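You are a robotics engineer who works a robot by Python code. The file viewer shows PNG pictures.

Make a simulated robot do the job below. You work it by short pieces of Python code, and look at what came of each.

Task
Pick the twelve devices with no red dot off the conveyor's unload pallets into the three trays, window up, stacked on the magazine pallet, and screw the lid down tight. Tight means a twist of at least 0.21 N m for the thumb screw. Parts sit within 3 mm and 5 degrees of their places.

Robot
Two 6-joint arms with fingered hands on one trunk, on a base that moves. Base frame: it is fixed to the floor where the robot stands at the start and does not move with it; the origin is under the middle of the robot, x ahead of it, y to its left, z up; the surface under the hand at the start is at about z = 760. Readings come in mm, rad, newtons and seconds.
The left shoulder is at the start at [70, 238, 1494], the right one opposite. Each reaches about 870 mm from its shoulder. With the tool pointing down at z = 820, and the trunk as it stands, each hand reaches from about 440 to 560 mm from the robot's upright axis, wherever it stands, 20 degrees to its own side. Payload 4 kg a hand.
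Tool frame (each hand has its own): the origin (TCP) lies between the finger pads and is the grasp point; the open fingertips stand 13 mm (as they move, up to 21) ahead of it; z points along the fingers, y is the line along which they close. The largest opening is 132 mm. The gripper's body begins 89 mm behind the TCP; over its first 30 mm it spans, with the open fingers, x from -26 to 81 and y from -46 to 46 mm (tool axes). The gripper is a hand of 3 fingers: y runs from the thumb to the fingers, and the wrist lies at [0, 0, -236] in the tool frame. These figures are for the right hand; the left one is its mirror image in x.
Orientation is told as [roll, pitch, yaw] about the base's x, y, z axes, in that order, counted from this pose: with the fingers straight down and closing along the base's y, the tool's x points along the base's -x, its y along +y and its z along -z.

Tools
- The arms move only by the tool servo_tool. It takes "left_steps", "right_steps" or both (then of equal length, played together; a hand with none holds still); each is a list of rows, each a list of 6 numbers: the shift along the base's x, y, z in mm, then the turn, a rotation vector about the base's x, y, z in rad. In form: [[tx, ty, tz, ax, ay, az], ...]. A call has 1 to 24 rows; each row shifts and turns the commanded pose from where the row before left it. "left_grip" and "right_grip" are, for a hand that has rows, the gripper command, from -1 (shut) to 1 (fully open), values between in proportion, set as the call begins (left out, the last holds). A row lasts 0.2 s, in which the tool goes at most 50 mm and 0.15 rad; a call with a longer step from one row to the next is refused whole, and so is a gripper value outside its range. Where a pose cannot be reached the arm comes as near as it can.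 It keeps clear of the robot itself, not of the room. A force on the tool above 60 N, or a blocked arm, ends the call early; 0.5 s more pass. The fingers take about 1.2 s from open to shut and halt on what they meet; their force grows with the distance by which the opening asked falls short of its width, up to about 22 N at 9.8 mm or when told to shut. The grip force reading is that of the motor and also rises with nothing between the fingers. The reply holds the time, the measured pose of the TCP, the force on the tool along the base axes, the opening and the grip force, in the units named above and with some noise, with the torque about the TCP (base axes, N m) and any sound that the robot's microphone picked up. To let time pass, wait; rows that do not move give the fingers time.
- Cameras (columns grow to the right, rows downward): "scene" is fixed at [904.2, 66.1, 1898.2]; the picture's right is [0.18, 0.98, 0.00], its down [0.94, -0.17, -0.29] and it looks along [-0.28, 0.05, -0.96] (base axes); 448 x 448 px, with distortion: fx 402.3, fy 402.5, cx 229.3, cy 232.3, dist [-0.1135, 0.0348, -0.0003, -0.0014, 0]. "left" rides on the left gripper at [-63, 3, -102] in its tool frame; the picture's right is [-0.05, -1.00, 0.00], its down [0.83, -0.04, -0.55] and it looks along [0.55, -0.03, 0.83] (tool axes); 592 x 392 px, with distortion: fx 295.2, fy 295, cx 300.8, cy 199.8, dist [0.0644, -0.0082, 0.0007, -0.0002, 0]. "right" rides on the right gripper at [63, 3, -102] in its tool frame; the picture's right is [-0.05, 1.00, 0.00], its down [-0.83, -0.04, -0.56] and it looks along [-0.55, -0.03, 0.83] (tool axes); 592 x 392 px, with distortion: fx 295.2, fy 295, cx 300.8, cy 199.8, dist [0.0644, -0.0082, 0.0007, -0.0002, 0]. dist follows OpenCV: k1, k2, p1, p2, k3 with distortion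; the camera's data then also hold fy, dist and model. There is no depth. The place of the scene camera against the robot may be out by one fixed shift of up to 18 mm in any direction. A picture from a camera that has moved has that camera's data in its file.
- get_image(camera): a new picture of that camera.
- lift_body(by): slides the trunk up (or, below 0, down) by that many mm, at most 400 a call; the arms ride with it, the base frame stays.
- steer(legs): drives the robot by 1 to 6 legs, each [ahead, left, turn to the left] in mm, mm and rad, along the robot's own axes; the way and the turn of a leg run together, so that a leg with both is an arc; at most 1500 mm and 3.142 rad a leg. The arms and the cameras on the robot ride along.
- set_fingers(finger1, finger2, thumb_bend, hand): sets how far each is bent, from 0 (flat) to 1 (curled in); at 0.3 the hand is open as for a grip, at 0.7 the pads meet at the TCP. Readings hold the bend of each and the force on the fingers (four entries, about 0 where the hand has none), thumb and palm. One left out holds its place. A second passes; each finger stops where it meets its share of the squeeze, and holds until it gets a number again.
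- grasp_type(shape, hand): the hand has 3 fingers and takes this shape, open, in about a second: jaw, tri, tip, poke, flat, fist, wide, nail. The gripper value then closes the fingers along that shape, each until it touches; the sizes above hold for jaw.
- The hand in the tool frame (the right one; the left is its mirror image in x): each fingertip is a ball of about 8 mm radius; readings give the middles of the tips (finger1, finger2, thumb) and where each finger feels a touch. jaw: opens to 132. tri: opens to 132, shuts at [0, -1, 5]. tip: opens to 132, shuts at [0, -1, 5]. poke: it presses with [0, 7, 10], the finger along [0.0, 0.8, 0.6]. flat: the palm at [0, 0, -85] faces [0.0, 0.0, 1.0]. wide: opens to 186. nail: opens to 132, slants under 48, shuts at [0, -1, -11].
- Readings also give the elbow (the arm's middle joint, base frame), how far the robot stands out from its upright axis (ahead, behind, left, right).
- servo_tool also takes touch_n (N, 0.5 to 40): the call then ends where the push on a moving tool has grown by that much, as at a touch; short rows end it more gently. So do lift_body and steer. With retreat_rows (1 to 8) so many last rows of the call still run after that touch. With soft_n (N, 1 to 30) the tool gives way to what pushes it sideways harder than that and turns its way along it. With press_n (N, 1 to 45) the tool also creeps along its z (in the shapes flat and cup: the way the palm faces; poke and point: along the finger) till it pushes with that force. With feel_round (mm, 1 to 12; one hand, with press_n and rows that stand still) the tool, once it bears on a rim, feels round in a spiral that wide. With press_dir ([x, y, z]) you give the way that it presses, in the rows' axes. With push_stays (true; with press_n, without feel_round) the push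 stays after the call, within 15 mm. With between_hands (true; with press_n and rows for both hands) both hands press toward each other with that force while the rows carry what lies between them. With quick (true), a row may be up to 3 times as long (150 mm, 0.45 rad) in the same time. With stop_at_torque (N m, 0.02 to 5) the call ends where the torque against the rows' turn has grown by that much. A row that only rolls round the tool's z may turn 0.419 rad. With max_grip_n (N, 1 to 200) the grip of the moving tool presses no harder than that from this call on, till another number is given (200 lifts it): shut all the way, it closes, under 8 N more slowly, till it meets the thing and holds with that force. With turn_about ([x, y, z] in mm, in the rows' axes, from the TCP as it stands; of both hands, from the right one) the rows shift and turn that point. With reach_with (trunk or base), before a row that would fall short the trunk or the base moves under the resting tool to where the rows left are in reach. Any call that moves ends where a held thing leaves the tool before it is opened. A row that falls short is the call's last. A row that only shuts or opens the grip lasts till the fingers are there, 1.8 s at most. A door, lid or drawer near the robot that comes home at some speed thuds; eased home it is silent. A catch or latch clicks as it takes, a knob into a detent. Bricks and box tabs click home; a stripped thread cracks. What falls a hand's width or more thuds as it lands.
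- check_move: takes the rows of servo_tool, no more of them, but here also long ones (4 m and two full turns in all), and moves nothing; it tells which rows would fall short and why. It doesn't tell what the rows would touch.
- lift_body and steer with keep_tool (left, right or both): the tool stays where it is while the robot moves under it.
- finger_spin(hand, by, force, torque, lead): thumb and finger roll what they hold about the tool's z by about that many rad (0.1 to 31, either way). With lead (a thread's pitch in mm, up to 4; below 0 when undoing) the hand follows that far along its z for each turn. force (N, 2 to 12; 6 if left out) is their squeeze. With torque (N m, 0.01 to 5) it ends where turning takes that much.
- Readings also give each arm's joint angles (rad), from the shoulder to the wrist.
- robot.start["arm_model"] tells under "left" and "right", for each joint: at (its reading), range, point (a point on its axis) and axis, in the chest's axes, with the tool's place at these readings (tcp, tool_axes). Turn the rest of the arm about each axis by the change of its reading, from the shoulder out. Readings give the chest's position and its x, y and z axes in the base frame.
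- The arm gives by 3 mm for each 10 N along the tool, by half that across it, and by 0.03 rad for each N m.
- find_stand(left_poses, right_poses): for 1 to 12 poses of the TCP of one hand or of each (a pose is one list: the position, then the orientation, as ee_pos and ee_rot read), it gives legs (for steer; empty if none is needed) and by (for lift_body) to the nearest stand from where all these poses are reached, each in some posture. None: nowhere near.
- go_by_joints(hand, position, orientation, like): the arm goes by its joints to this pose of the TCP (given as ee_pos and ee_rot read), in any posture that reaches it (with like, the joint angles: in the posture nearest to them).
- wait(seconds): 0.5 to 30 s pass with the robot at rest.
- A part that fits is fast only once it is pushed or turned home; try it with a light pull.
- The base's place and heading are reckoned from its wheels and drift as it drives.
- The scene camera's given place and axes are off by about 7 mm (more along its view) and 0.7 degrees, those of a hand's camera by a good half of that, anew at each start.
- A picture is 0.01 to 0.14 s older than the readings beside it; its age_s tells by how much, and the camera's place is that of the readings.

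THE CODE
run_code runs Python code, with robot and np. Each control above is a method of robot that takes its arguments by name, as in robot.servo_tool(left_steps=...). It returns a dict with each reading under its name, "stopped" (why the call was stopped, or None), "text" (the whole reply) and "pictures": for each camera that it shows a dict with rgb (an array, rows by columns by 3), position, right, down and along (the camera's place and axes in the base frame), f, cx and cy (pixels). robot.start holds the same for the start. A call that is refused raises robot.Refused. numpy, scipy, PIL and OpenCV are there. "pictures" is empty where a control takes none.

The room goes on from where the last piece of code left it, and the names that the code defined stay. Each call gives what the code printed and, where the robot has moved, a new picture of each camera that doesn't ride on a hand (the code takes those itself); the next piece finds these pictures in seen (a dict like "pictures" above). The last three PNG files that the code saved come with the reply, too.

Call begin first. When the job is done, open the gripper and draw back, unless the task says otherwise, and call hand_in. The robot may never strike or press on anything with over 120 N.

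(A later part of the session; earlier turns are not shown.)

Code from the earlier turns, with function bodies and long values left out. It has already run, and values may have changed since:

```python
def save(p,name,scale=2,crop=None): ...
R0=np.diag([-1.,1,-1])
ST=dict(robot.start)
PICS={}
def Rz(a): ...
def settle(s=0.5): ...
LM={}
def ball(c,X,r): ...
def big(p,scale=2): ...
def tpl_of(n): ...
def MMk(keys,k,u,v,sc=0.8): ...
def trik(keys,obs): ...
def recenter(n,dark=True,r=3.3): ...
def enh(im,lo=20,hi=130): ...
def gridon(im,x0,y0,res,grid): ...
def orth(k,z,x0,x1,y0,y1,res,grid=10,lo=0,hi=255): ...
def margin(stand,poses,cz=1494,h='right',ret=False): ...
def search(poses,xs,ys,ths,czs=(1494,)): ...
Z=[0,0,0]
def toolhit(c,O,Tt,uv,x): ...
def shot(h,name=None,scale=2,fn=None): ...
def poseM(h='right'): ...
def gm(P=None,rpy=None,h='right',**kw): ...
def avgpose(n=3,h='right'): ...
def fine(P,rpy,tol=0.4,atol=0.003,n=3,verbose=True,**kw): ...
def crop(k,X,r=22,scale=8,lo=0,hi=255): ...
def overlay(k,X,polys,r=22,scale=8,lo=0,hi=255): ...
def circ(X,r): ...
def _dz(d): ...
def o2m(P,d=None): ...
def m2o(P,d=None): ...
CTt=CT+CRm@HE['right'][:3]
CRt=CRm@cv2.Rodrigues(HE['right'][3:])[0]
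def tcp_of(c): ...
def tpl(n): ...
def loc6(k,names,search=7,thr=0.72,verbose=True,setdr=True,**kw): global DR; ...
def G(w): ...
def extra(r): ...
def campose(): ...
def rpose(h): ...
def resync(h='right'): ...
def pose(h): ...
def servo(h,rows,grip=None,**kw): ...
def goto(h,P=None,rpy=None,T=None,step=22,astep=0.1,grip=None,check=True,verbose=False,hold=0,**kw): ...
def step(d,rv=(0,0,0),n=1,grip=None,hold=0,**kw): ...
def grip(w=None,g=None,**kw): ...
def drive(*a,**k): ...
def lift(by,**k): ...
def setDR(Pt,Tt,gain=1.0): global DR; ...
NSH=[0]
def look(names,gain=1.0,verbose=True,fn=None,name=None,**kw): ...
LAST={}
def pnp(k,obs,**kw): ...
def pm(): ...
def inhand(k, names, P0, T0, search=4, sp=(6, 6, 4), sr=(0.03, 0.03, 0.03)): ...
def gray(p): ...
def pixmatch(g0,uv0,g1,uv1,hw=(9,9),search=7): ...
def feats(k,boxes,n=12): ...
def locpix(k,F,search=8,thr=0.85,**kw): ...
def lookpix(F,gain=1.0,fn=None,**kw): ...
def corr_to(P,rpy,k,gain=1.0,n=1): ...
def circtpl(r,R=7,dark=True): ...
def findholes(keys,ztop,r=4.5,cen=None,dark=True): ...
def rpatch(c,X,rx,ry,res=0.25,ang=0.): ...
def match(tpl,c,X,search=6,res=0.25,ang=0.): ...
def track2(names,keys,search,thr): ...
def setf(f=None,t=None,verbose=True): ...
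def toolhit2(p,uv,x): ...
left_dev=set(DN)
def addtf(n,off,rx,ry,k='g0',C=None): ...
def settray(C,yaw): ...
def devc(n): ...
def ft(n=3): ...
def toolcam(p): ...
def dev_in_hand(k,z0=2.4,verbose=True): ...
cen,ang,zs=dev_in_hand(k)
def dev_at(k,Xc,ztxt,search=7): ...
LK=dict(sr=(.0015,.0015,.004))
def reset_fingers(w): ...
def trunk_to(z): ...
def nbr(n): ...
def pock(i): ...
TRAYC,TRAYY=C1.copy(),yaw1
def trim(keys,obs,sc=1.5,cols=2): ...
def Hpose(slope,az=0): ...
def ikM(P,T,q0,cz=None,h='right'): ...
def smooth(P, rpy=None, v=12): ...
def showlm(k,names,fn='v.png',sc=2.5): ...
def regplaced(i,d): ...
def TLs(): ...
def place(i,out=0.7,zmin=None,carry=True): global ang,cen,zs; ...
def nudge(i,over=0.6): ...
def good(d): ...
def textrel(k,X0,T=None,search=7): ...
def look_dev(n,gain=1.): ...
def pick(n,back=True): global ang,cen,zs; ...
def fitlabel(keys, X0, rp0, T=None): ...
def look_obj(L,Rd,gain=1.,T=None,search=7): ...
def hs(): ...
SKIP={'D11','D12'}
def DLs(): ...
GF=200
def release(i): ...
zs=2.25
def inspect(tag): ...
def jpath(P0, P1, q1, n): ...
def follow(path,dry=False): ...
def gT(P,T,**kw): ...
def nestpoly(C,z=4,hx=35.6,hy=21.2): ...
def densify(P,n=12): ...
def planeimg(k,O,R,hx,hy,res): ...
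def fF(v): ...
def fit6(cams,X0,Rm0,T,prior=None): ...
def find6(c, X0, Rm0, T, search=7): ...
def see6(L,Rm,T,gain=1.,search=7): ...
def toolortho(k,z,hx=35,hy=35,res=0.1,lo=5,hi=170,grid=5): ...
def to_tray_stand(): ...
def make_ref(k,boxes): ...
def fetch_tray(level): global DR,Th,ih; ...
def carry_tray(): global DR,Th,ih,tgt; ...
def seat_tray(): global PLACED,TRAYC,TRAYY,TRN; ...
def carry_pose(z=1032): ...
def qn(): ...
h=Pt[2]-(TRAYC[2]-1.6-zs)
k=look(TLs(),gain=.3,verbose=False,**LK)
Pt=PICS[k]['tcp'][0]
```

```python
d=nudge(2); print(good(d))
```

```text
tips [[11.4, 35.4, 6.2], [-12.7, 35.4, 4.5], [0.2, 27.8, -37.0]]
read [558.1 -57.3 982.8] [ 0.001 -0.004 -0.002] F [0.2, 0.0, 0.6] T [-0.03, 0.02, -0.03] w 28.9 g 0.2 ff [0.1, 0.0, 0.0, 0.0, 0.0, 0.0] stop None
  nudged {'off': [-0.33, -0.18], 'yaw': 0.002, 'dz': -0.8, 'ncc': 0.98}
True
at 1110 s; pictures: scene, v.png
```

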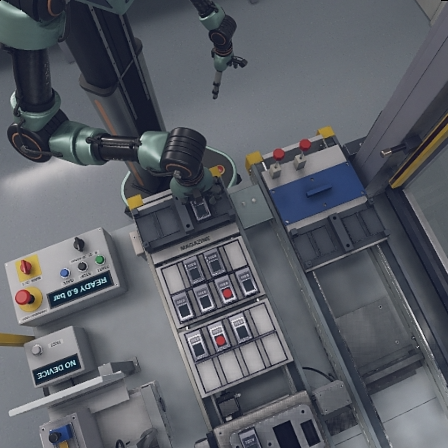

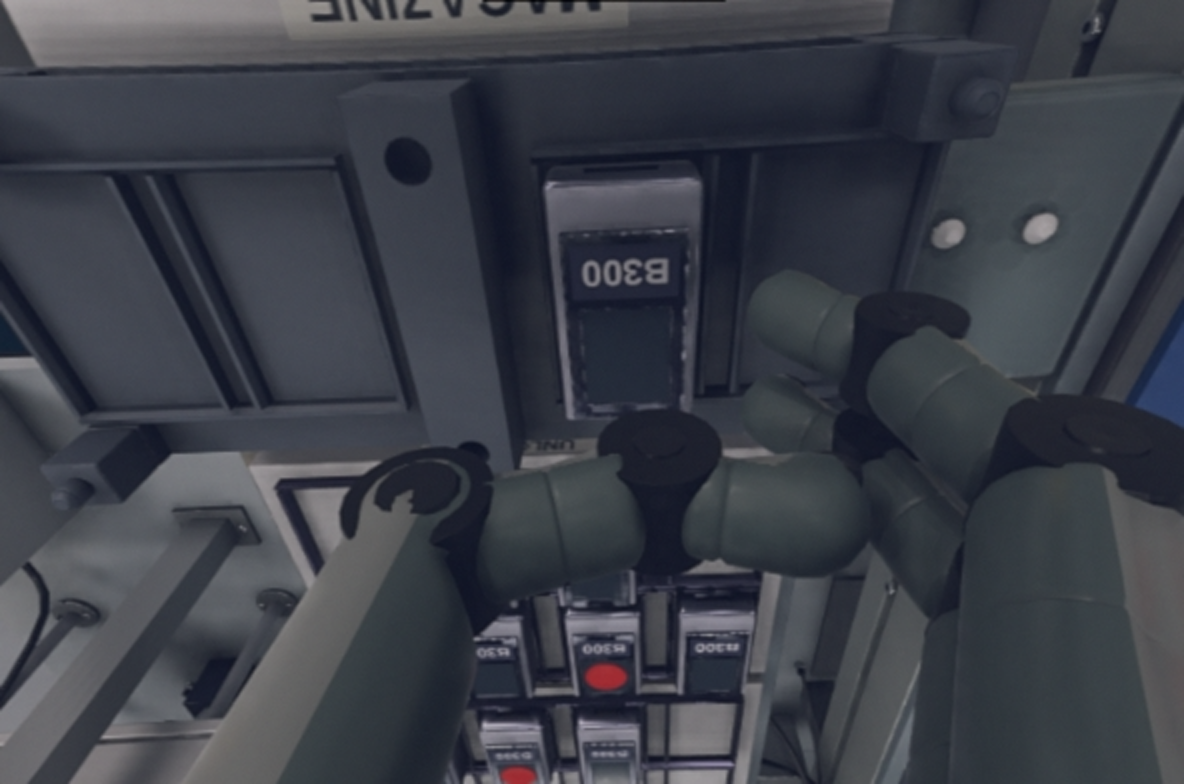

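```python
regplaced(2,d); pick('D22'); k=place(1); save(PICS[k],'v.png'); pm()
```

```text
D22 nbrs True False yaw 0.001 ncc 0.98 w 36.6
  down at [-0.26 -0.42  1.24] F [-0.29, 0.74, 0.95] ff [0.0, 0.3, 0.1, 0.0, 1.1, 0.1]
  >> stopped in row 2 (right hand): the force on the tool changed by as much as was asked; the commanded pose now lies on the row's line, as far along as the tool got
  again [ 0.45 -0.26  0.64] F [-0.44, -0.45, 1.63] ff [0.9, 0.6, 0.0, 0.0, 1.8, 0.0]
  grip w 33.0 ff [5.3, 5.1, 0.1, 0.0, 9.6, 0.0] [[12.3, 17.9, 5.7], [-11.1, 18.5, 6.3], [0.1, -18.6, 4.1]] F [-0.05, 0.15, 1.58]
  in hand: centre [-0.4   0.48  2.71] yaw 0.0147 z by scale 2.7 ncc 0.967
  in hand: centre [-0.18  0.08  2.69] yaw 0.0087 z by scale 3.1 ncc 0.969
  >> stopped in row 4 (right hand): the force on the tool changed by as much as was asked; the commanded pose now lies on the row's line, as far along as the tool got
  pocket 1 device off [-0.08 -2.04] above seat 10.4 F [-0.21, -0.07, -0.64] ff [10.8, 10.3, 0.0, 0.0, 21.0, 0.0] 4/7
read [ 558.1 -136.9  988.8] [ 0.001 -0.004 -0.009] F [-0.1, -0.1, -0.2] T [-0.05, 0.0, 0.0] w 32.4 g 22.2 ff [10.8, 10.3, 0.0, 0.0, 21.0, 0.0] stop None
at 1154 s; pictures: scene, v.png
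```

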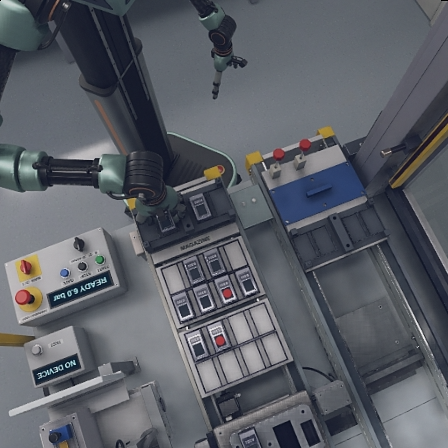

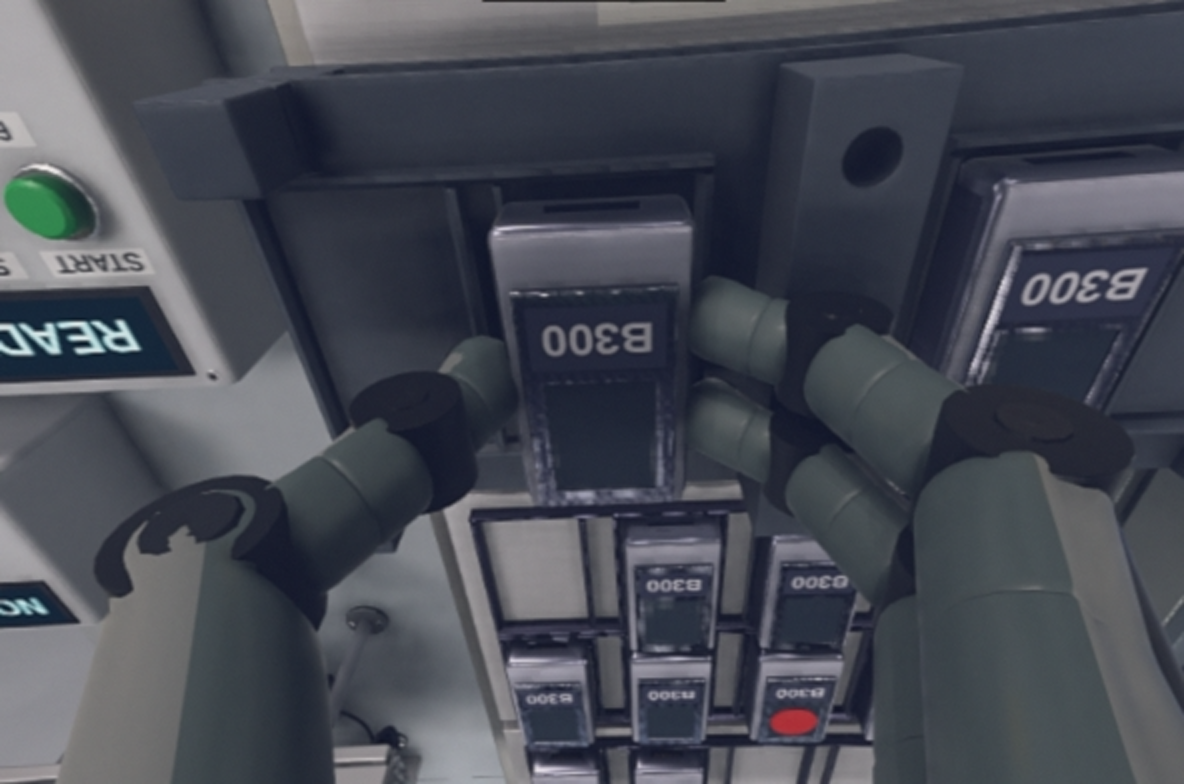

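```python
def lower(i,out,h,tn=3.0):
    PC=pock(i); top=TRAYC[2]; sg=1 if i>=2 else -1
    zseat=top-1.6-zs; tp=np.array([PC[0]-cen[0],PC[1]-cen[1]+sg*out,0]); rp=[0,0,TRAYY-ang]
    r=gm(tp+[0,0,zseat+h],rp,step=1.5,touch_n=tn); k=look(TLs(),gain=.4,verbose=False,**LK); Pt=PICS[k]['tcp'][0]
    off=Pt[:2]+cen[:2]-PC[:2]
    print('  pocket',i,'device off',np.round(off,2),'above seat',round(Pt[2]-zseat,1),'F',ST['right_mean force'],'ff',ST['right_finger forces'],LAST['n'])
    return k,off,Pt[2]-zseat
k,off,h=lower(1,0.4,9); k,off,h=lower(1,0.4,5); save(PICS[k],'v.png')
```

```text
pocket 1 device off [-0.03 -1.7 ] above seat 10.0 F [0.12, -0.64, 0.68] ff [11.9, 11.0, 0.0, 0.0, 21.3, 0.0] 4/7
  >> stopped in row 2 (right hand): the force on the tool changed by as much as was asked; the commanded pose now lies on the row's line, as far along as the tool got
  pocket 1 device off [ 0.2  -2.11] above seat 9.6 F [0.17, -0.52, 0.23] ff [11.3, 10.6, 0.1, 0.0, 21.3, 0.0] 5/7
at 1156 s; pictures: scene, v.png
```

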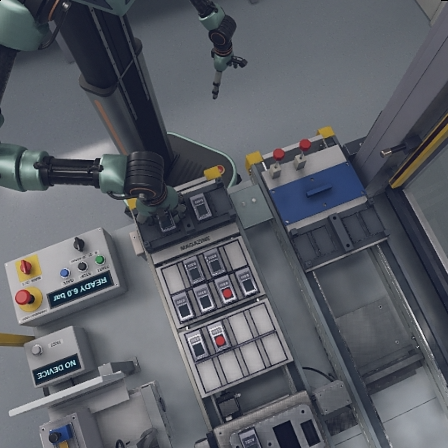

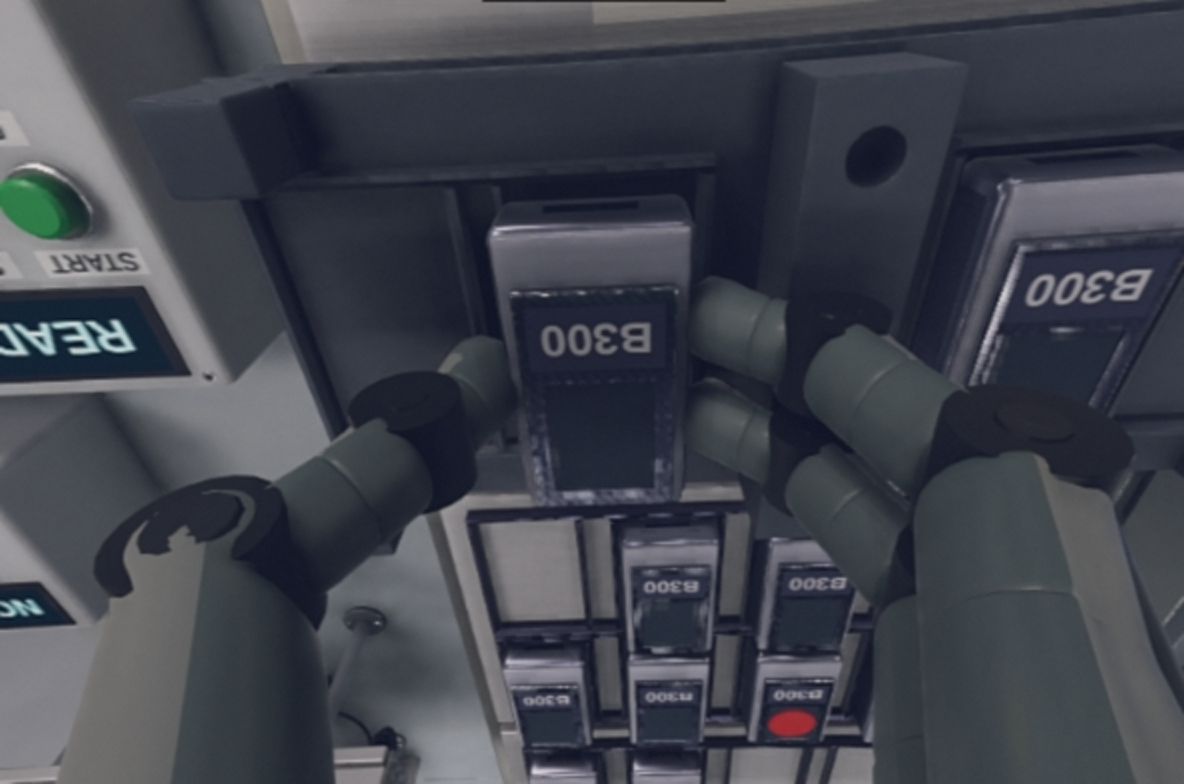

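```python
step([0,-0.7,-2],n=2,touch_n=3); k=look(TLs(),gain=.3,verbose=False,**LK); Pt=PICS[k]['tcp'][0]; print(Pt[2]-(TRAYC[2]-1.6-zs),Pt[:2]+cen[:2]-pock(1)[:2]); pm()
d=release(1)
```

```text
>> stopped in row 2 (right hand): the force on the tool changed by as much as was asked; the commanded pose now lies on the row's line, as far along as the tool got
9.210462077995544 [ 0.21196886 -2.61888986]
read [ 558.7 -136.8  988.4] [ 0.001 -0.004 -0.006] F [-0.2, -1.5, 0.1] T [0.02, -0.01, 0.04] w 32.2 g 22.0 ff [11.4, 10.6, 0.0, 0.0, 21.4, 0.0] stop None
  opened (39.4, [1.6, 0.9, 0.0]) [0.33, -2.51, 1.24]
  placed {'off': [0.39, -0.95], 'yaw': 0.059, 'dz': 1.5, 'ncc': 0.97} 6/9
at 1163 s; pictures: scene, v0.png
```

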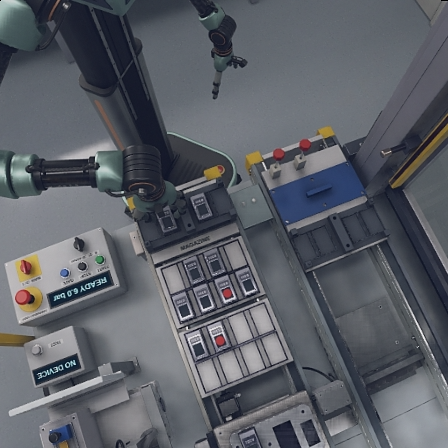

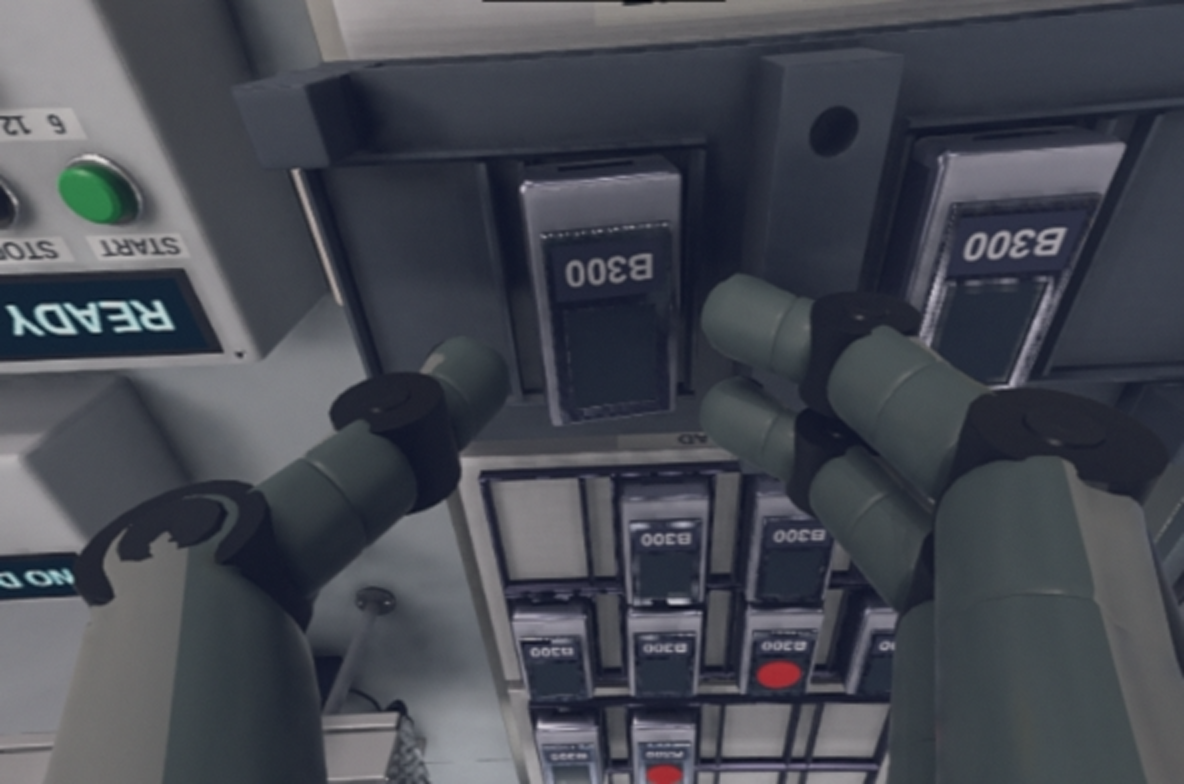

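```python
d=nudge(1); print(good(d))
```

```text
tips [[11.6, -21.7, -44.1], [-11.7, -21.9, -44.1], [0.5, -26.9, -1.7]]
read [ 556.2 -135.3  975.1] [-0.002  0.006 -0.009] F [-0.2, -0.4, -0.5] T [0.0, 0.04, -0.02] w 28.1 g 0.7 ff [0.0, 0.0, 0.1, 0.0, 0.6, 0.1] stop None
  nudged {'off': [-0.49, 0.93], 'yaw': 0.006, 'dz': 0.1, 'ncc': 0.97}
True
at 1176 s; pictures: scene, v.png
```

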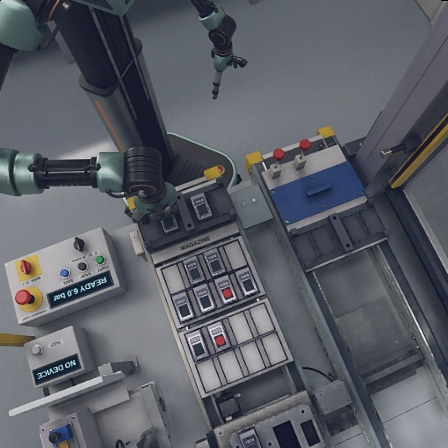

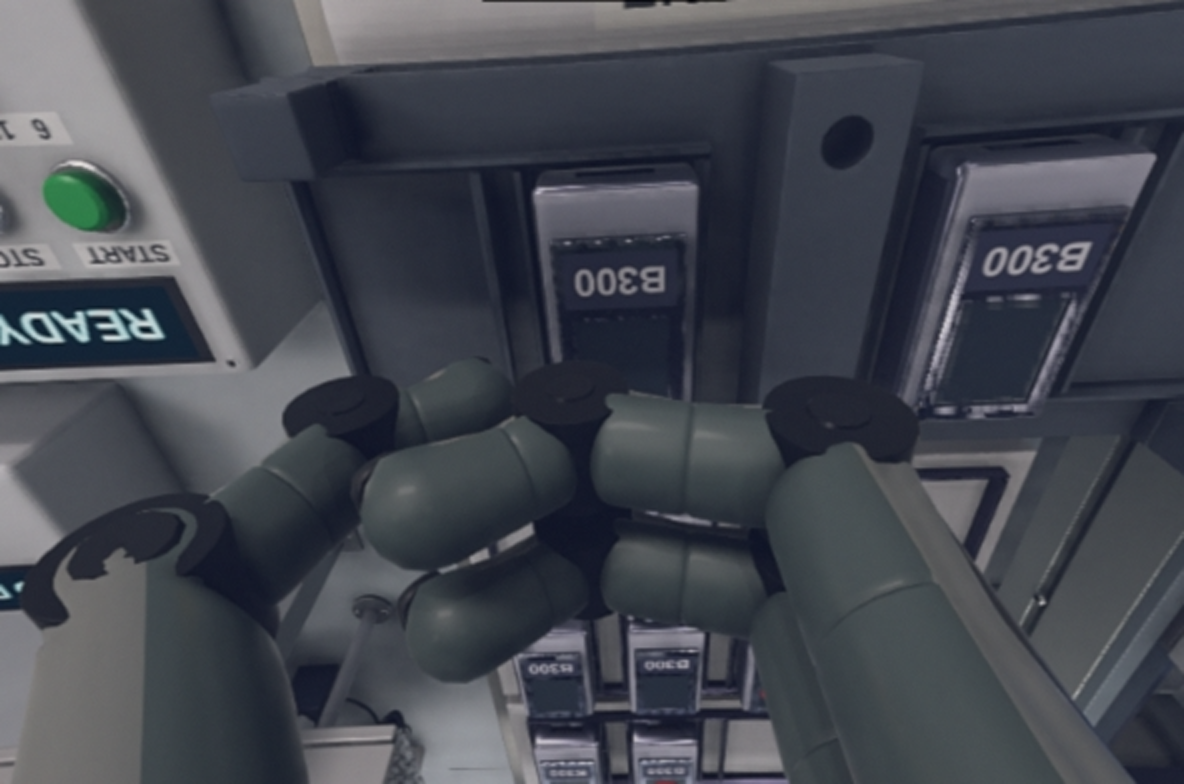

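```python
regplaced(1,d); pick('D20'); k=place(3); save(PICS[k],'v.png'); pm()
```

```text
D20 nbrs False True yaw 0.005 ncc 0.98 w 36.8
  >> stopped in row 4 (right hand): the force on the tool changed by as much as was asked; the commanded pose now lies on the row's line, as far along as the tool got
  down at [ 1.22 -1.53  3.86] F [-0.57, -1.49, 1.43] ff [1.3, 1.5, 0.0, 0.0, 0.0, 0.0]
  >> stopped in row 2 (right hand): the force on the tool changed by as much as was asked; the commanded pose now lies on the row's line, as far along as the tool got
  again [ 1.18 -1.85  4.27] F [0.0, -1.72, 2.13] ff [1.4, 1.6, 0.1, 0.0, 0.0, 0.0]
Traceback (most recent call last):
  File "code113", line 1, in <module>
    regplaced(1,d); pick('D20'); k=place(3); save(PICS[k],'v.png'); pm()
                    ~~~~^^^^^^^
AssertionError
at 1196 s; pictures: scene
```

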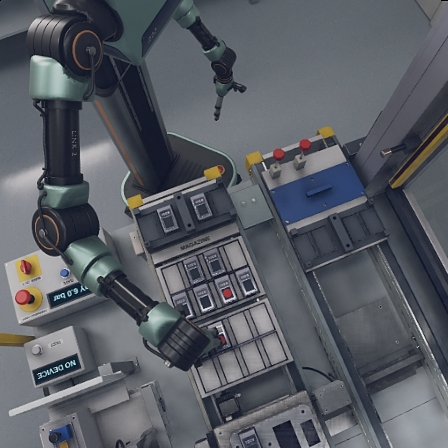

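```python
k='v%d'%NSH[0]; save(PICS[k],'v.png',2); print(hs(), ST.get('right_touch'), poseM(), devc('D20'),devc('D21'))
```

```text
(37.4, [1.4, 1.6, 0.0], [[12.5, 26.6, 5.3], [-12.3, 26.9, 5.3], [0.2, -26.6, 3.8]]) [[10.9, 39.2, 2.3], [-11.7, 37.8, 2.2], None] (array([ 855.90944961, -176.41600422,  942.54438252]), array([-0.002     ,  0.003     , -0.00240086])) [ 854.58574603 -173.47874588  941.56130709] [ 854.74782814 -119.8298403   941.57595042]
at 1196 s; pictures: v.png
```

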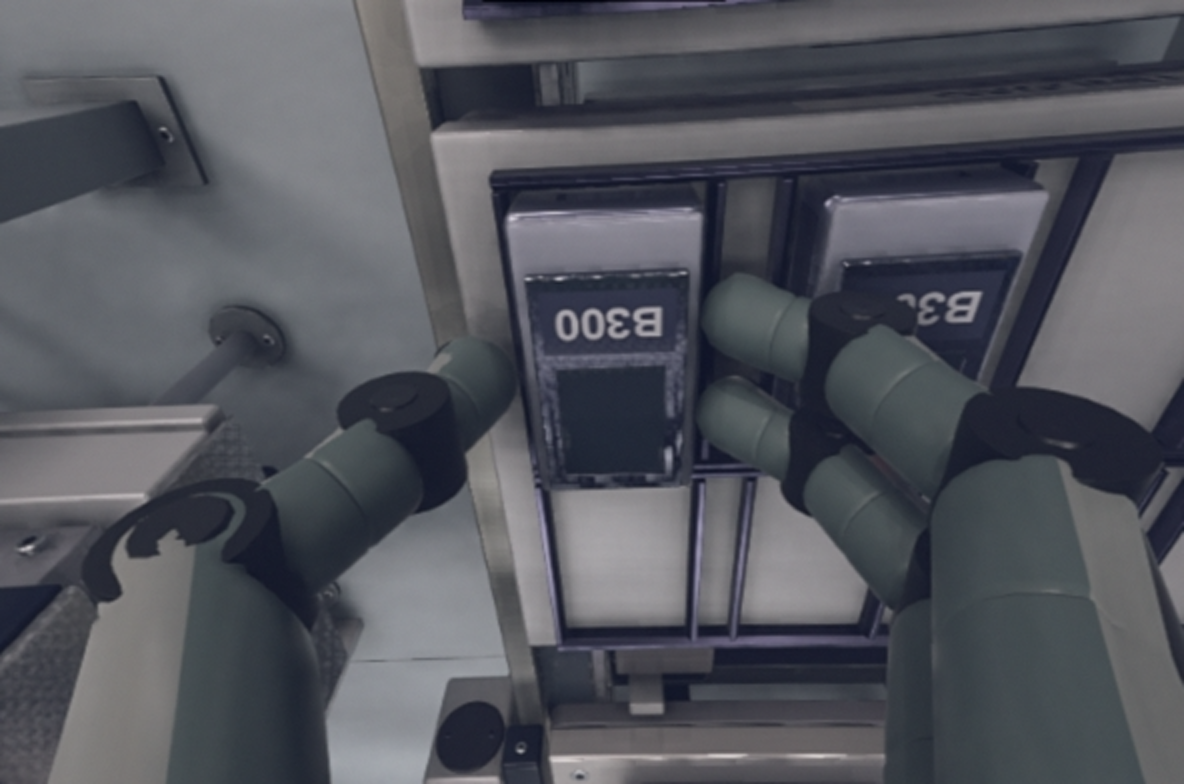

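```python
step([0,0,12],n=3); gm([850,-165,985],Z,step=10)
k=look(DLs(),search=6,fn='v.png',**LK); print(LAST)
for n in ['D20','D21']: print(n,dev_at(k,devc(n),LM[n]['X'][2]))
```

```text
v177 seen TCP [ 850.87 -162.38  979.58] [-0.0049  0.0039 -0.0047] off [ 0.87  2.62 -5.42] n 2/2 med 0.07 DR [ 2.662  9.429 -0.    -6.168]
{'n': '2/2', 'med': 0.07, 'names': ['D20', 'D21']}
D20 {'off': [0.03, -0.02], 'yaw': 0.001, 'dz': -3.6, 'ncc': 0.98}
D21 {'off': [-0.02, -0.04], 'yaw': -0.005, 'dz': -4.7, 'ncc': 0.91}
at 1198 s; pictures: scene, v.png
```

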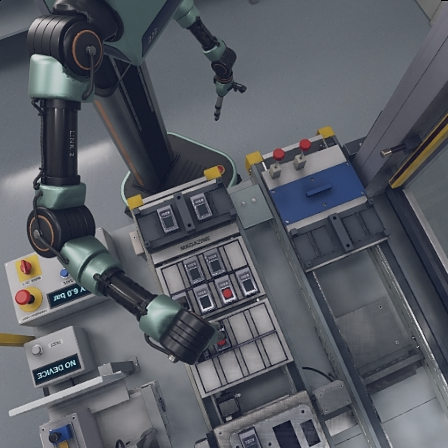

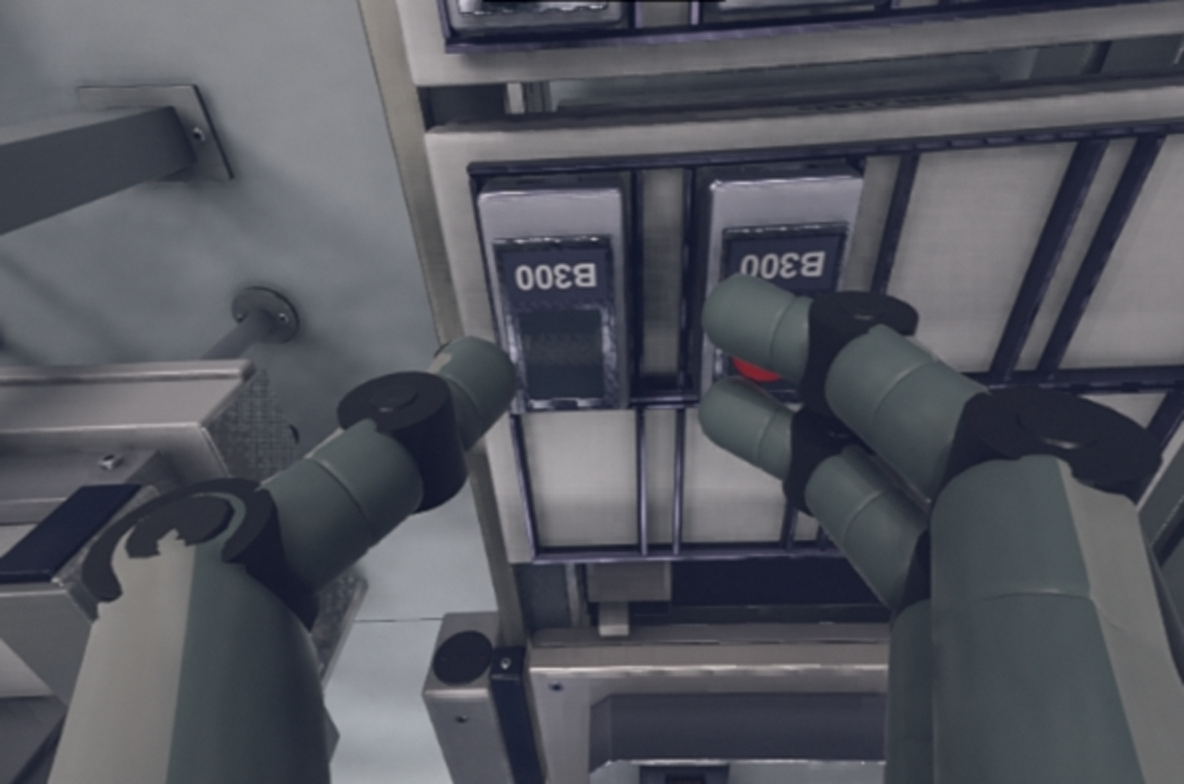

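```python
DR=np.array([1.5,6.5,0.004,-0.8]); SKIP|={'D20','D21'}
PSI=0.
def toolcam(p):
    Rm=Rz(PSI)@R0; M=Rm@CRt; q=dict(p); q.update(position=Rm@CTt,right=M[:,0],down=M[:,1],along=M[:,2]); return q
def turn_to(psi,P=None):
    global PSI
    n=int(np.ceil(abs(psi-PSI)/1.6))
    for a in np.linspace(PSI,psi,n+1)[1:]: gm(P,[0,0,a])
    PSI=psi
gm([800,-130,1000],Z); grip(g=1); gm([735,-110,1010],Z)
k=look(DLs(),search=8,fn='v0.png',**LK); print(LAST)
for n in ['D11','D12','D20','D21']: print(n,dev_at(k,devc(n),LM[n]['X'][2]))
gm([850,-150,990],Z); turn_to(-np.pi); pm(); print(qn())
k=look(DLs(),search=8,fn='v.png',**LK); print(LAST)
for n in ['D11','D12','D20','D21']: print(n,dev_at(k,devc(n),LM[n]['X'][2]))
```

```text
v178 seen TCP [ 734.58 -110.05 1008.27] [ 0.004  -0.0032 -0.0007] off [-0.42 -0.05 -1.73] n 2/2 med 0.04 DR [ 1.165e+00  6.544e+00  3.000e-03 -2.531e+00]
{'n': '2/2', 'med': 0.04, 'names': ['D10', 'D13']}
D11 {'off': [-0.55, -0.51], 'yaw': -0.007, 'dz': 0.3, 'ncc': 0.99}
D12 {'off': [-0.8, 0.73], 'yaw': 0.003, 'dz': 0.3, 'ncc': 0.99}
D20 {'off': [-0.03, -0.67], 'yaw': 0.007, 'dz': 0.9, 'ncc': 0.96}
D21 {'off': [-0.25, 0.81], 'yaw': 0.0, 'dz': 1.0, 'ncc': 0.98}
read [ 849.5 -149.   989.4] [-3.000e-03 -7.000e-03  3.137e+00] F [-0.2, -0.3, -0.1] T [0.0, -0.04, 0.01] w 131.6 g 0.0 ff [0.1, 0.0, 0.0, 0.1, 0.1, 0.1] stop None
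[ 0.323  0.932  0.     1.386  0.897 -1.782  2.175]
v179 seen TCP [ 851.04 -146.07  992.25] [-0.0032 -0.0072 -3.1374] off [1.04 3.93 2.25] n 6/6 med 0.12 DR [ 1.550e+00  9.431e+00  7.000e-03 -2.830e-01]
{'n': '6/6', 'med': 0.12, 'names': ['D01', 'D02', 'D10', 'M', 'GA', 'NE']}
D11 {'off': [-0.68, -0.24], 'yaw': -0.01, 'dz': 0.4, 'ncc': 0.97}
D12 {'off': [-1.03, 1.42], 'yaw': 0.016, 'dz': 1.0, 'ncc': 0.97}
D20 {'off': [0.25, -0.66], 'yaw': 0.004, 'dz': 1.3, 'ncc': 0.96}
D21 {'off': [-0.05, 1.35], 'yaw': 0.003, 'dz': 1.0, 'ncc': 0.98}
at 1212 s; pictures: scene, v0.png, v.png
```

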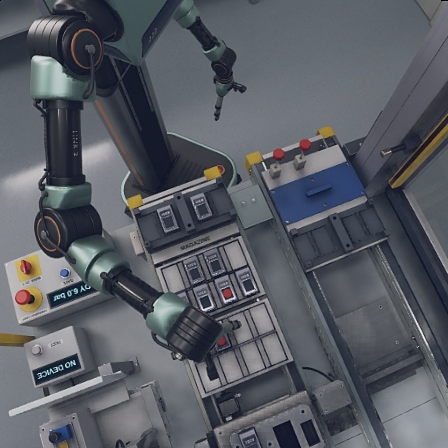

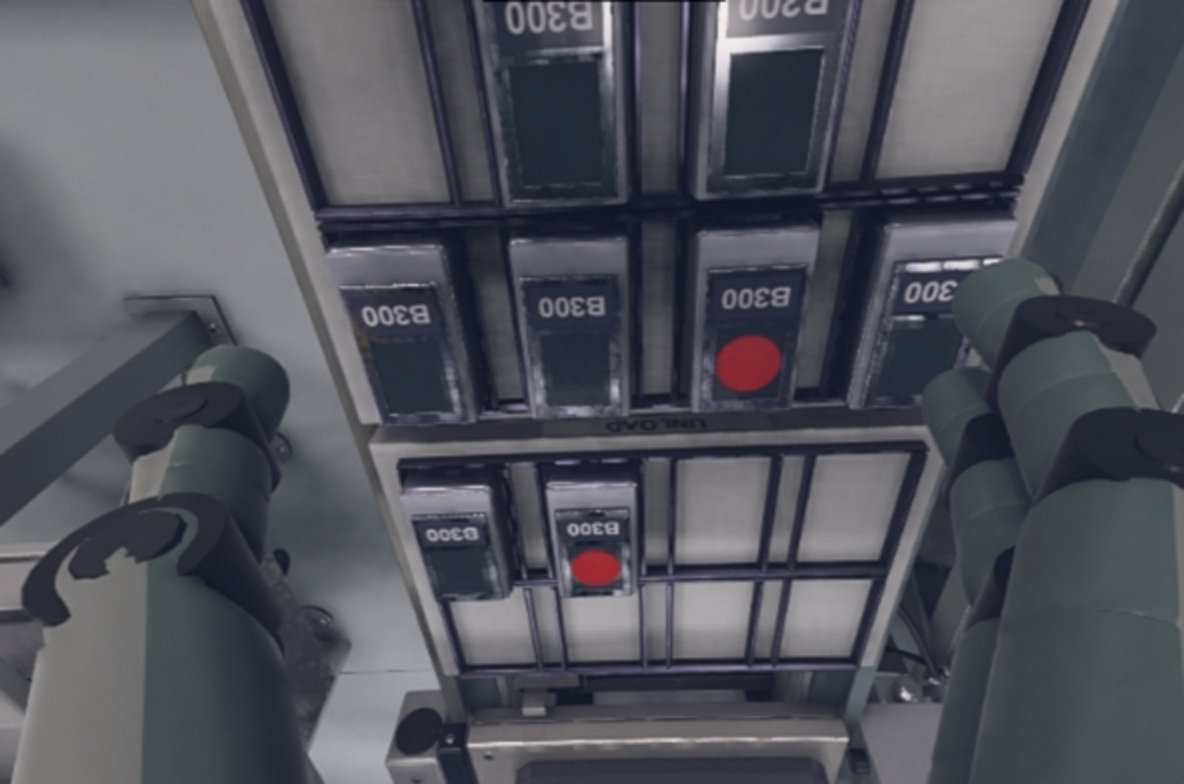

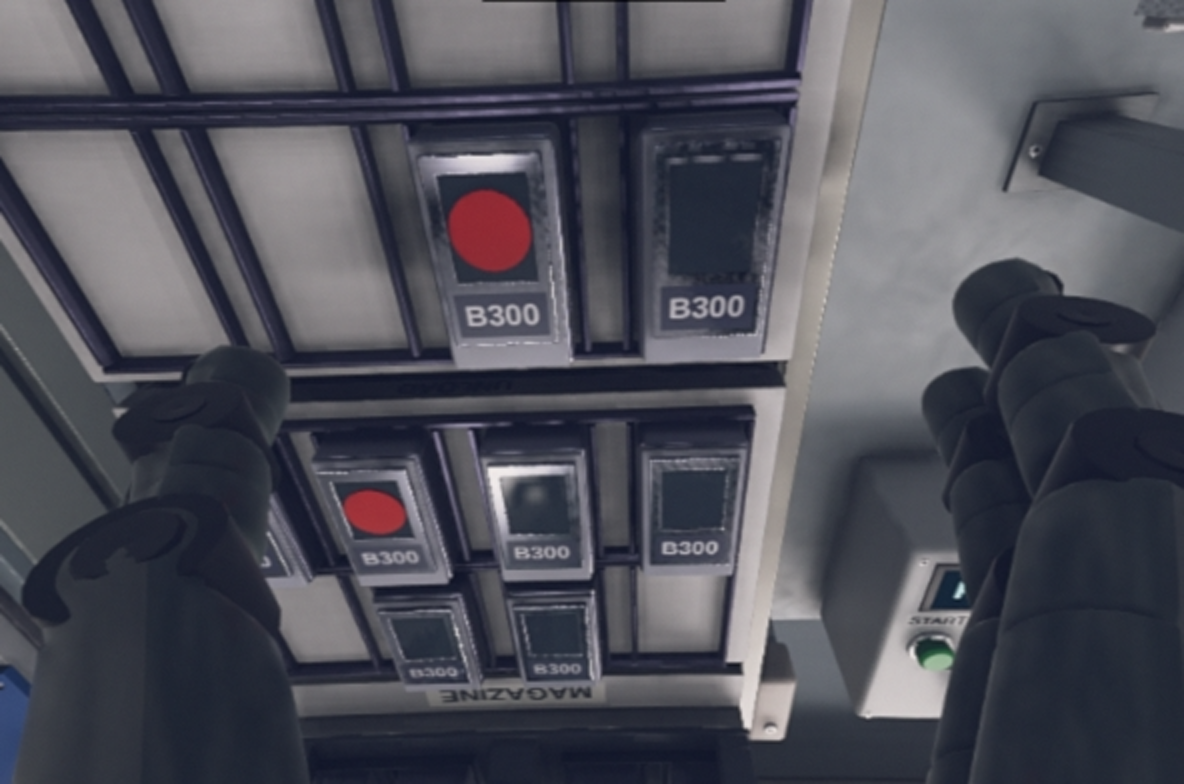

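```python
for n,o in dict(D11=(-0.6,-0.4),D12=(-0.9,1.0),D20=(0.1,-0.66),D21=(-0.15,1.05)).items(): LM[n]['X']=LM[n]['X']+[o[0],o[1],0]
SKIP=set()
def pick(n,back=True,dy=0.5,w=37,wr=(29,34),approach=True):
    global cen,ang,zs
    X=devc(n); ZZ=[0,0,PSI]; o=Rz(PSI)@np.array([0,dy,0]); far_=X[0]>800; z=poseM()[0][2]
    if approach:
        if poseM()[0][0]<650:
            assert z>TRAYC[2]+27
            gm([665,np.clip(poseM()[0][1],-150,-40),z],ZZ,step=15)
        if far_ and ST['chest position'][2]>1400: gm([780,-92,995],ZZ); trunk_to(1353)
    gm([X[0],X[1],975],ZZ); reset_fingers(w); look_dev(n)
    gm([X[0]+o[0],X[1]+o[1],960],ZZ,step=8); Pt,a,s=look_dev(n,.6); print(n,'nbrs',nbr(n),'yaw',round(a,3),'ncc',round(float(s),2),'w',ST['right_width']); assert s>0.8 and abs(a)<0.04
    zg=X[2]-3.0
    gm([X[0]+o[0],X[1]+o[1],zg+11],ZZ,step=5); look_dev(n,.5)
    r=gm([X[0]+o[0],X[1]+o[1],zg],ZZ,step=3,touch_n=3.5); Pt,a,s=look_dev(n,.3)
    print('  down at',np.round(Pt-[X[0],X[1],zg],2),'F',ST['right_mean force'],'ff',ST['right_finger forces'])
    if Pt[2]-zg>0.9:
        step([0,0,zg-Pt[2]],n=2,touch_n=3); Pt,a,s=look_dev(n,.3); print('  again',np.round(Pt-[X[0],X[1],zg],2),'F',ST['right_mean force'],'ff',ST['right_finger forces'])
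    assert Pt[2]-zg<1.6
    grip(g=-1,max_grip_n=GF); settle(1); print('  grip w',ST['right_width'],'ff',ST['right_finger forces'],ST.get('right_touch'),'F',ST['right_mean force'])
    assert wr[0]<ST['right_width']<wr[1]
    step([0,0,4],n=3); settle(1); left_dev.discard(n); shot('right','ih0'); _,_,z0=dev_in_hand('ih0',2.7,False)
    p=poseM()[0]; smooth([p[0],p[1],972],v=8); settle(); shot('right','ih')
    cen,ang,zs=dev_in_hand('ih',z0)
    assert wr[0]<ST['right_width']<wr[1] and abs(zs-z0)<0.8 and zs>1.3
    if far_ and back: smooth([780,-92,972],ZZ); trunk_to(1494); assert ST['right_width']>wr[0]
pick('D20',back=False); save(PICS['ih'],'v.png'); pm()
```

```text
resync [-0.5  4.3 -3.4]
D20 nbrs (False, True) yaw -0.004 ncc 0.89 w 36.5
  down at [ 0.03 -0.7   2.23] F [0.11, 1.99, 2.03] ff [0.1, 0.0, 0.0, 0.0, 3.3, 0.1]
  again [ 0.06 -0.08  1.76] F [0.18, 2.01, 4.42] ff [0.1, 0.1, 0.0, 0.0, 5.2, 0.1]
Traceback (most recent call last):
  File "code117", line 27, in <module>
    pick('D20',back=False); save(PICS['ih'],'v.png'); pm()
    ~~~~^^^^^^^^^^^^^^^^^^
  File "code117", line 19, in pick
    assert Pt[2]-zg<1.6
           ^^^^^^^^^^^^
AssertionError
at 1225 s; pictures: scene
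```

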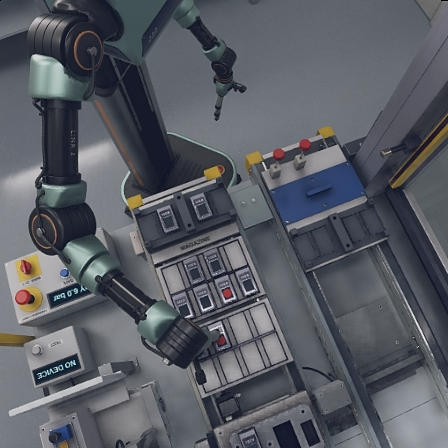

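```python
k='v%d'%NSH[0]; save(PICS[k],'v.png',2); print(hs(), ST.get('right_touch'), poseM(), devc('D20')); pm(); print(textrel(k,LM['D20']['X']-poseM()[0]))
```

```text
(36.9, [0.1, 0.1, 5.2], [[12.3, 26.6, 4.9], [-11.8, 26.9, 4.9], [0.5, -26.9, 4.5]]) [None, None, [-0.1, -24.5, 10.2]] (array([ 854.71145901, -174.55288931,  937.99785552]), array([ 0.        ,  0.        , -3.14159265])) [ 854.68574603 -174.13874588  941.56130709]
read [ 854.5 -175.2  942.2] [-2.000e-03  0.000e+00 -3.137e+00] F [0.2, 1.7, 5.3] T [0.11, 0.0, 0.0] w 36.9 g 0.1 ff [0.1, 0.1, 0.0, 0.0, 5.2, 0.1] stop None
(array([-12.07674634,   0.47604016,   1.22152309]), np.float64(-0.0042085075378417965), np.float32(0.77378887))
at 1225 s; pictures: v.png
```

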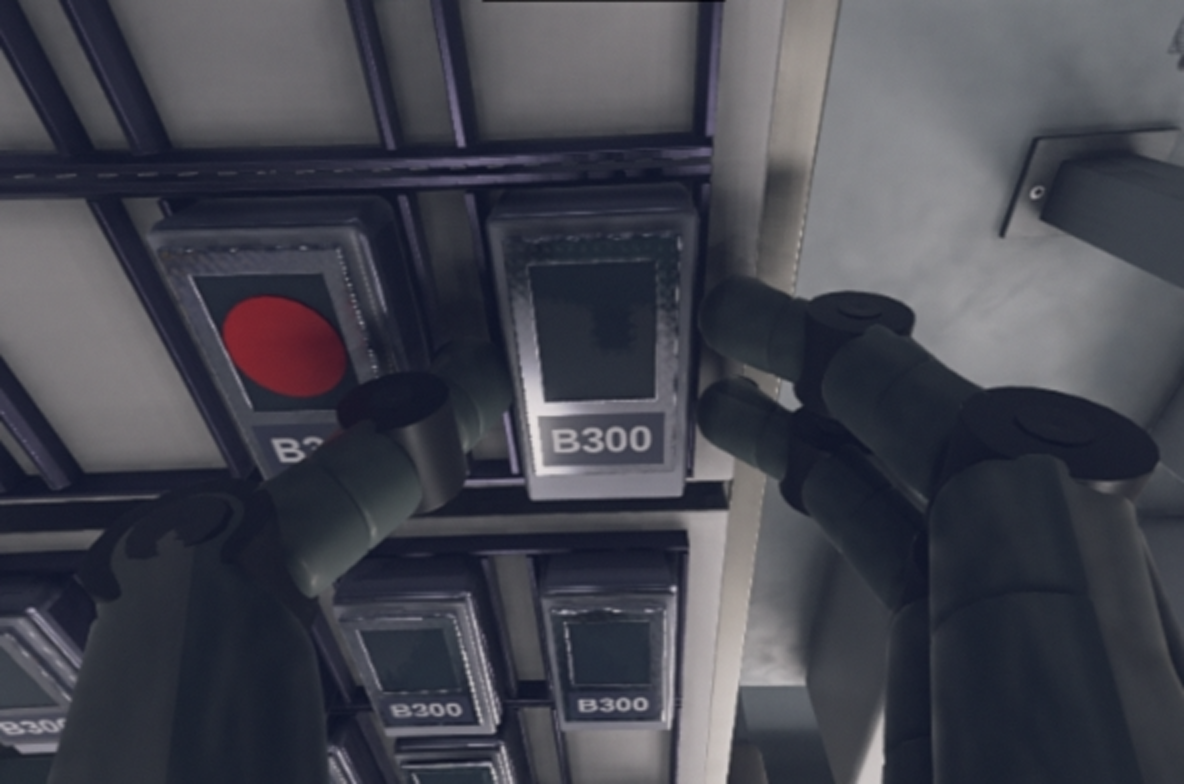

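```python
step([0,0,1.0],n=2); settle(); pm()
grip(g=-1,max_grip_n=GF); settle(1); print('  grip w',ST['right_width'],'ff',ST['right_finger forces'],ST.get('right_touch'),'F',ST['right_mean force'])
assert 29<ST['right_width']<34
step([0,0,5],n=3); settle(1); left_dev.discard('D20'); shot('right','ih0'); _,_,z0=dev_in_hand('ih0',2.7)
p=poseM()[0]; smooth([p[0],p[1],972],v=8); settle(); shot('right','ih',fn='v.png')
cen,ang,zs=dev_in_hand('ih',z0); pm()
```

```text
read [ 854.4 -175.7  942.7] [-2.000e-03  0.000e+00 -3.137e+00] F [0.8, 1.7, 3.2] T [0.07, 0.0, -0.02] w 37.0 g 0.1 ff [0.1, 0.1, 0.0, 0.0, 3.9, 0.0] stop None
  grip w 30.8 ff [7.5, 6.8, 0.0, 0.1, 16.5, 0.0] [[11.7, 17.1, 7.3], [-10.9, 17.5, 5.6], [0.4, -19.5, 4.1]] F [-0.48, 1.97, 4.41]
  in hand: centre [1.53 0.12 2.7 ] yaw 0.017 z by scale 2.9 ncc 0.945
  in hand: centre [ 1.72 -0.53  2.87] yaw 0.0206 z by scale 2.7 ncc 0.941
read [ 854.7 -177.   972.5] [ 1.000e-03 -1.000e-03 -3.138e+00] F [-0.1, 0.5, -0.6] T [0.01, -0.05, 0.02] w 30.0 g 21.6 ff [10.9, 9.7, 0.0, 0.0, 20.4, 0.1] stop None
at 1232 s; pictures: scene, v.png
```

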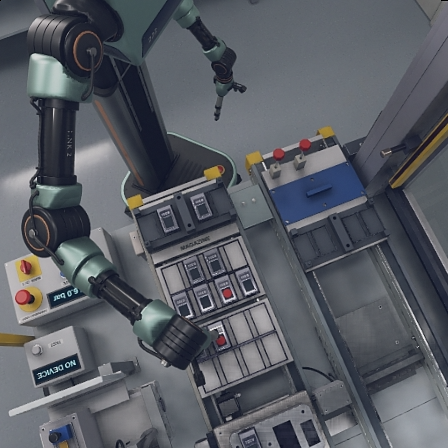

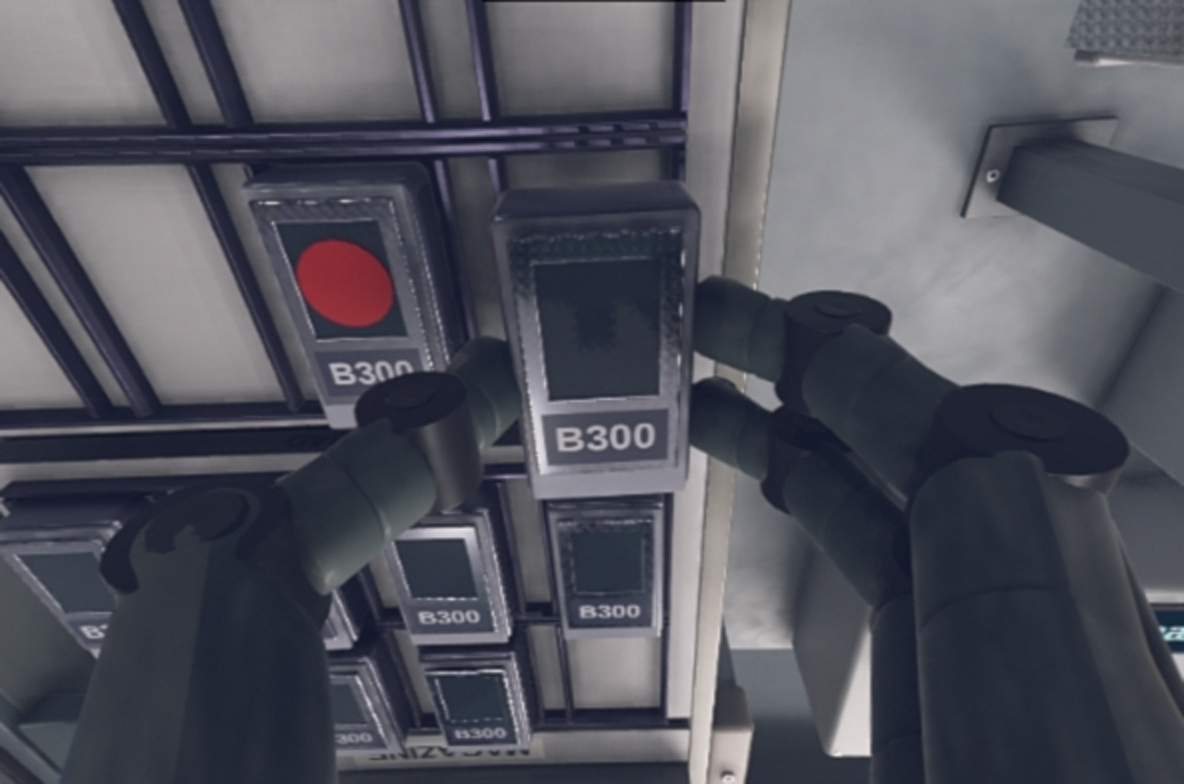

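```python
def hover(i):
    global cen,ang
    PC=pock(i); zt=TRAYC[2]+31; ZZ=[0,0,PSI]
    smooth([690,np.clip(PC[1],-170,-20),max(972,poseM()[0][2])],ZZ); smooth([660,np.clip(PC[1],-170,-20),zt],ZZ)
    smooth([PC[0],PC[1],zt],ZZ)
    k=look(TLs(),search=8,fn='v.png',**LK); print(LAST); cen,ang,z2=dev_in_hand(k,zs); assert abs(z2-zs)<1.2
    return k
smooth([780,-92,972],[0,0,PSI]); trunk_to(1494); assert ST['right_width']>29
k=hover(3)
```

```text
v185 seen TCP [ 560.54    1.49 1012.06] [ 2.3000e-03  5.0000e-04 -3.1385e+00] off [ 2.58 -0.75 -1.67] n 3/4 med 0.47 DR [5.604 5.44  0.011 2.425]
{'n': '3/4', 'med': 0.47, 'names': ['t_b3', 'W1', 'W2']}
  in hand: centre [ 1.67 -0.11  2.68] yaw 0.0117 z by scale 2.6 ncc 0.933
at 1247 s; pictures: scene, v.png
```

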